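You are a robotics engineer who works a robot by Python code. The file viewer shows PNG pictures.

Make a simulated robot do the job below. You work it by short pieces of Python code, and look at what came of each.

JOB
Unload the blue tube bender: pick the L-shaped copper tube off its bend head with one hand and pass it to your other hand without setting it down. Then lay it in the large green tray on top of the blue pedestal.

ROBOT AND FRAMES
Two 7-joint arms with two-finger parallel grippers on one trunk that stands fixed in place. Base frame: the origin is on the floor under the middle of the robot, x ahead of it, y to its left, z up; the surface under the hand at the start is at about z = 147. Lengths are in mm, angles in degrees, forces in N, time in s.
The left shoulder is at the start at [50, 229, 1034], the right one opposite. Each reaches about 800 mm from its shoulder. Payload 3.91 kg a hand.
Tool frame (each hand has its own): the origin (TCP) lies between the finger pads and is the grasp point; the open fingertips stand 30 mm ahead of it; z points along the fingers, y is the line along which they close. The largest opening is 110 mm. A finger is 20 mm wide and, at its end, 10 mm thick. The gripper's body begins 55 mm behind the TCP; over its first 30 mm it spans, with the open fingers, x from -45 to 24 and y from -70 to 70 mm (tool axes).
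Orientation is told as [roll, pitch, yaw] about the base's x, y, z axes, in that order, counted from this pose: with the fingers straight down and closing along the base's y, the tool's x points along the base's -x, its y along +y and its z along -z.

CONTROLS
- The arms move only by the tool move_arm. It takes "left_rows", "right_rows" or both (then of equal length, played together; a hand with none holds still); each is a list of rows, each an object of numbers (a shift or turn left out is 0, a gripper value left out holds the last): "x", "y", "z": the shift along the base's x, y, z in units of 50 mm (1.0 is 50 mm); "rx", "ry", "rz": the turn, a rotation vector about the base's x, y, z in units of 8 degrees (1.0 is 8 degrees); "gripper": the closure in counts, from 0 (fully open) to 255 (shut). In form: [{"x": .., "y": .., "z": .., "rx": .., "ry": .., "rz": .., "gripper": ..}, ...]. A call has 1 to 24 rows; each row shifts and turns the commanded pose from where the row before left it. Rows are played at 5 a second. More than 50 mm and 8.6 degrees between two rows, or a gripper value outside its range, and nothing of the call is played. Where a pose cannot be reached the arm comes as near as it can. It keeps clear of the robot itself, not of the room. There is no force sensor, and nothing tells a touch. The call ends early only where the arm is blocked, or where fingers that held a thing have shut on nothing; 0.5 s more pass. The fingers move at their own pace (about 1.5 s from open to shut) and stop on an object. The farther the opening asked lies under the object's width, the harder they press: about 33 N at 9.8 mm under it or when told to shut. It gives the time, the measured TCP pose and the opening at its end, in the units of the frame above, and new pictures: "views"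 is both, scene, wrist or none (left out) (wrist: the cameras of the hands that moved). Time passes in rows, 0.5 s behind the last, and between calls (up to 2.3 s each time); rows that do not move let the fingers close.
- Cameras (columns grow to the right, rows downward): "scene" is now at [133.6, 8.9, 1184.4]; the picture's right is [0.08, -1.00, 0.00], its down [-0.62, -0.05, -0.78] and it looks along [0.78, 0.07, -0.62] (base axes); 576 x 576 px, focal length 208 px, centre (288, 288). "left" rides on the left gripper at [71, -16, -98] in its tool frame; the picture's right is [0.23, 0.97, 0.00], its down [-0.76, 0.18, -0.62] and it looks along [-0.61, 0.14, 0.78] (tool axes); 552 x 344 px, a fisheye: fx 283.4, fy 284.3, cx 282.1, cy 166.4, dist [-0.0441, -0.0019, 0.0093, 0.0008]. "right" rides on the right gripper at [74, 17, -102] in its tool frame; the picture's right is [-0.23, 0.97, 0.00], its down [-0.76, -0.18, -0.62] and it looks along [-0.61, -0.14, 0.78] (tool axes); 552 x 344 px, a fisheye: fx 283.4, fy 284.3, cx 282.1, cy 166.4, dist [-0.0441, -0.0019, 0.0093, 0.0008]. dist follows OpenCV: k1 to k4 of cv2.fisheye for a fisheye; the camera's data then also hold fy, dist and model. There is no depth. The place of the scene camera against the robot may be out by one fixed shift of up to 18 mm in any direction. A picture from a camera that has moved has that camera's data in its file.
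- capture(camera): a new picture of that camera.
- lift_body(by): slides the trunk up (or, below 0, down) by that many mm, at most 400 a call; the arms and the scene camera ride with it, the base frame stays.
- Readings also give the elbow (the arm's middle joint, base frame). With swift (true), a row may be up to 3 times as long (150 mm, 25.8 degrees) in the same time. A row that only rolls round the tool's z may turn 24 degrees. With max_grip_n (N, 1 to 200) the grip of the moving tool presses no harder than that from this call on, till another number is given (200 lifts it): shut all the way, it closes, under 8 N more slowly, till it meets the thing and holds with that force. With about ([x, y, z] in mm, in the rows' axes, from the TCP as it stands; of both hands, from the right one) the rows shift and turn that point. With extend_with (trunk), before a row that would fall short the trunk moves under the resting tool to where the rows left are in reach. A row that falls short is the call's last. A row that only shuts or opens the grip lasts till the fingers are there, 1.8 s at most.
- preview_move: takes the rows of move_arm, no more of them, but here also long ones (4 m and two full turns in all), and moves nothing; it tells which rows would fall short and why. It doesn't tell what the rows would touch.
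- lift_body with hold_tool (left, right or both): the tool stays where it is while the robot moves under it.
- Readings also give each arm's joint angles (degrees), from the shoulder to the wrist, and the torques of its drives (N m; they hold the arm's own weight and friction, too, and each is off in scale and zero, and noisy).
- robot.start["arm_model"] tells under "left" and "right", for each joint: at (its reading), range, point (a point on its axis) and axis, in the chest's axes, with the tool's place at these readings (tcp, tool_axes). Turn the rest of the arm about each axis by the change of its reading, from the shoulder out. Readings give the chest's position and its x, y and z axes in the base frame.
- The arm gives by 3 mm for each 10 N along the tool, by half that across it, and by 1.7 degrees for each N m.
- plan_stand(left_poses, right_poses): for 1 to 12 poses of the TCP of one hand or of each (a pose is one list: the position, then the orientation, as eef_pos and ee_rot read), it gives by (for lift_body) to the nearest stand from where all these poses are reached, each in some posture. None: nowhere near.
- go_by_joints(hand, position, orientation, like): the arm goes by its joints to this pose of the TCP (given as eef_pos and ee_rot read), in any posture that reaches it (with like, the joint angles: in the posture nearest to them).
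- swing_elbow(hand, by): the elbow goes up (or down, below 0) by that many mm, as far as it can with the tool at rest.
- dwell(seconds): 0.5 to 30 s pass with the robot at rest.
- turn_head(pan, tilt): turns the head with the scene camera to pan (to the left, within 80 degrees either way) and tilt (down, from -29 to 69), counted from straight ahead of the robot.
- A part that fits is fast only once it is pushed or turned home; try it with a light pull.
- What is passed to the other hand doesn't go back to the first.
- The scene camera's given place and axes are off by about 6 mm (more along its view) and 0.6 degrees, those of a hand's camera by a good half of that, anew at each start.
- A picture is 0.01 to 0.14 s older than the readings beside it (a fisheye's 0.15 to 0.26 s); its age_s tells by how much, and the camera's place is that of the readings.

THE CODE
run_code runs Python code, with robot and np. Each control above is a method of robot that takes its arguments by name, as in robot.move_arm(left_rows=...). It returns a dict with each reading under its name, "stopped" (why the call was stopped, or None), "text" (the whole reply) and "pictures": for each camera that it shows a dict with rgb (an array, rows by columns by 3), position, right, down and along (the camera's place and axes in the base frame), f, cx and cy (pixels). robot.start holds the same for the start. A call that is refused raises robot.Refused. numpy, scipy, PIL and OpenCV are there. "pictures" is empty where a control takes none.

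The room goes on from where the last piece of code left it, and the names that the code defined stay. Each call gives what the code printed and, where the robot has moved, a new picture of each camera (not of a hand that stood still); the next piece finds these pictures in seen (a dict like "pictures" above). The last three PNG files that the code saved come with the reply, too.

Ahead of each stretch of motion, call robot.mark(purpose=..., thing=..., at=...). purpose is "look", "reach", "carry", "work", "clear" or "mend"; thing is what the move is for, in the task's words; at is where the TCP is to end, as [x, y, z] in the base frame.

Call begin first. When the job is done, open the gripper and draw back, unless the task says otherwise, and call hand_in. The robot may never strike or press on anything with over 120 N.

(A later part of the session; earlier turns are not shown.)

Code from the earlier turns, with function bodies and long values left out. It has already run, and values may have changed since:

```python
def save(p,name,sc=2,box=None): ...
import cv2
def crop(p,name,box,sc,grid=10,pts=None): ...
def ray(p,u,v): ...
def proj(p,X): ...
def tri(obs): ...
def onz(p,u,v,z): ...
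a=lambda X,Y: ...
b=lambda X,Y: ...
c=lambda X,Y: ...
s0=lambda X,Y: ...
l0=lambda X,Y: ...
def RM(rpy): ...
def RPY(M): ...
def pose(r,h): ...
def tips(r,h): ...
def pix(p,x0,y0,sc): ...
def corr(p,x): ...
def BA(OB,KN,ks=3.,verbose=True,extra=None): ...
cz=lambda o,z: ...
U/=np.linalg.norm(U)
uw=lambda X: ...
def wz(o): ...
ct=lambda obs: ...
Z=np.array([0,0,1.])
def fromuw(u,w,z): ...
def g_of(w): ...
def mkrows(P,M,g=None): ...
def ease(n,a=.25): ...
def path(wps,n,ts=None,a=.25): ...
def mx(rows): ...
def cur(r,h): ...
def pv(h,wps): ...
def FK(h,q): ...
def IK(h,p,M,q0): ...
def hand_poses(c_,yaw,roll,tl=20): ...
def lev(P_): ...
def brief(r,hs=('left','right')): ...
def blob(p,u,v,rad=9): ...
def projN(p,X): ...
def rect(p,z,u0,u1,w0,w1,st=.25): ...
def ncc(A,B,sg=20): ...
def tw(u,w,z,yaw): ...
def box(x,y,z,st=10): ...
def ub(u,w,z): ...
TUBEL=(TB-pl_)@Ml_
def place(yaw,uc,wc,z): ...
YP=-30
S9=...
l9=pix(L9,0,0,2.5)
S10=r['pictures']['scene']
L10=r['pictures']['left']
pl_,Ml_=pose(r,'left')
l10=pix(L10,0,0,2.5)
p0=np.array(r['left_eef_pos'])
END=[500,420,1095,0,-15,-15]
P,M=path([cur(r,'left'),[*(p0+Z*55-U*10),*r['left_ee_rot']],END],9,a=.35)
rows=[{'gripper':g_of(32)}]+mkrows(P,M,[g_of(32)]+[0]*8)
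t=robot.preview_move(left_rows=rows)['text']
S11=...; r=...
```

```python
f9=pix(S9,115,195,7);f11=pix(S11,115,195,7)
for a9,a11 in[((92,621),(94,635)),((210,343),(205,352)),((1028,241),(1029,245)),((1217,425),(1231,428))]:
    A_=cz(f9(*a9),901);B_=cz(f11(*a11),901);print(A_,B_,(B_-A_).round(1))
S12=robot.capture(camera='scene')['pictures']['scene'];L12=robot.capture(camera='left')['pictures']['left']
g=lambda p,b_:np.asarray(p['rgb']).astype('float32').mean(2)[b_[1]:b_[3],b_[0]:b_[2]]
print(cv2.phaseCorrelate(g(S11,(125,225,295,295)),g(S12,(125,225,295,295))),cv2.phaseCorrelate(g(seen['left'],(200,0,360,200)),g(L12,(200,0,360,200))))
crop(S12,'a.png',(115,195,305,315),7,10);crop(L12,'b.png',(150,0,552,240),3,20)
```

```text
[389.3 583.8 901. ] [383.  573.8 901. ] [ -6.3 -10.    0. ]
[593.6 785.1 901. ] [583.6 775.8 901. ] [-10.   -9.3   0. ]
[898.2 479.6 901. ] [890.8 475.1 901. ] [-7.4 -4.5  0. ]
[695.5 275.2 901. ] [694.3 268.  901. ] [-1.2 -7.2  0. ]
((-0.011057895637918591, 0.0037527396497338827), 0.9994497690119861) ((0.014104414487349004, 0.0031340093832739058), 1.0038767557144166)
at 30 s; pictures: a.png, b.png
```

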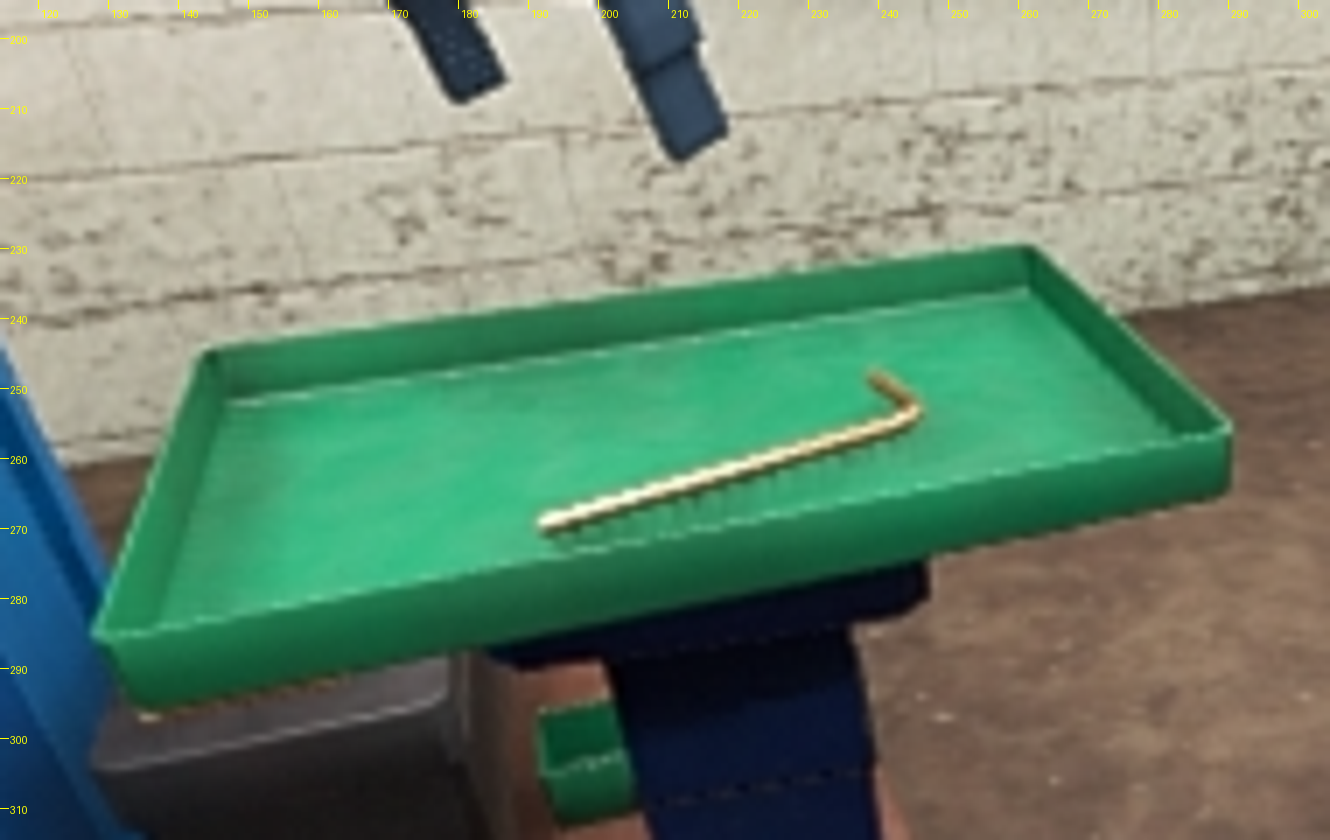

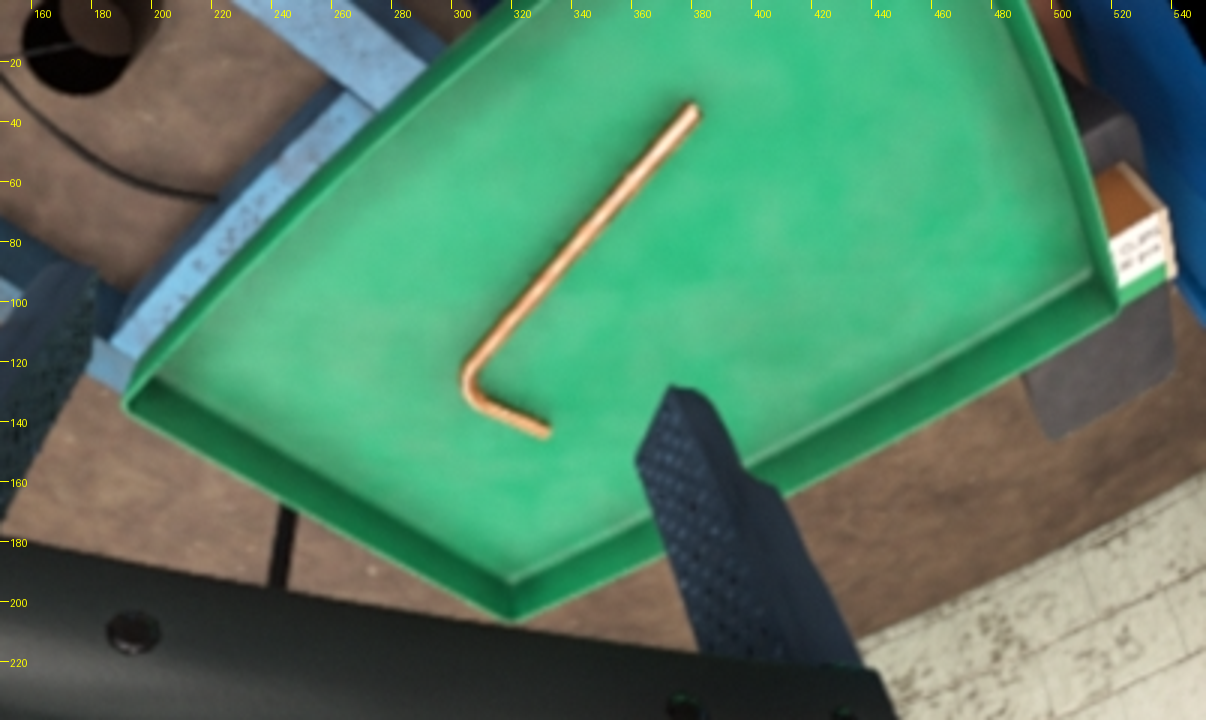

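Request:
hand_in()

```text
Handed in.
```

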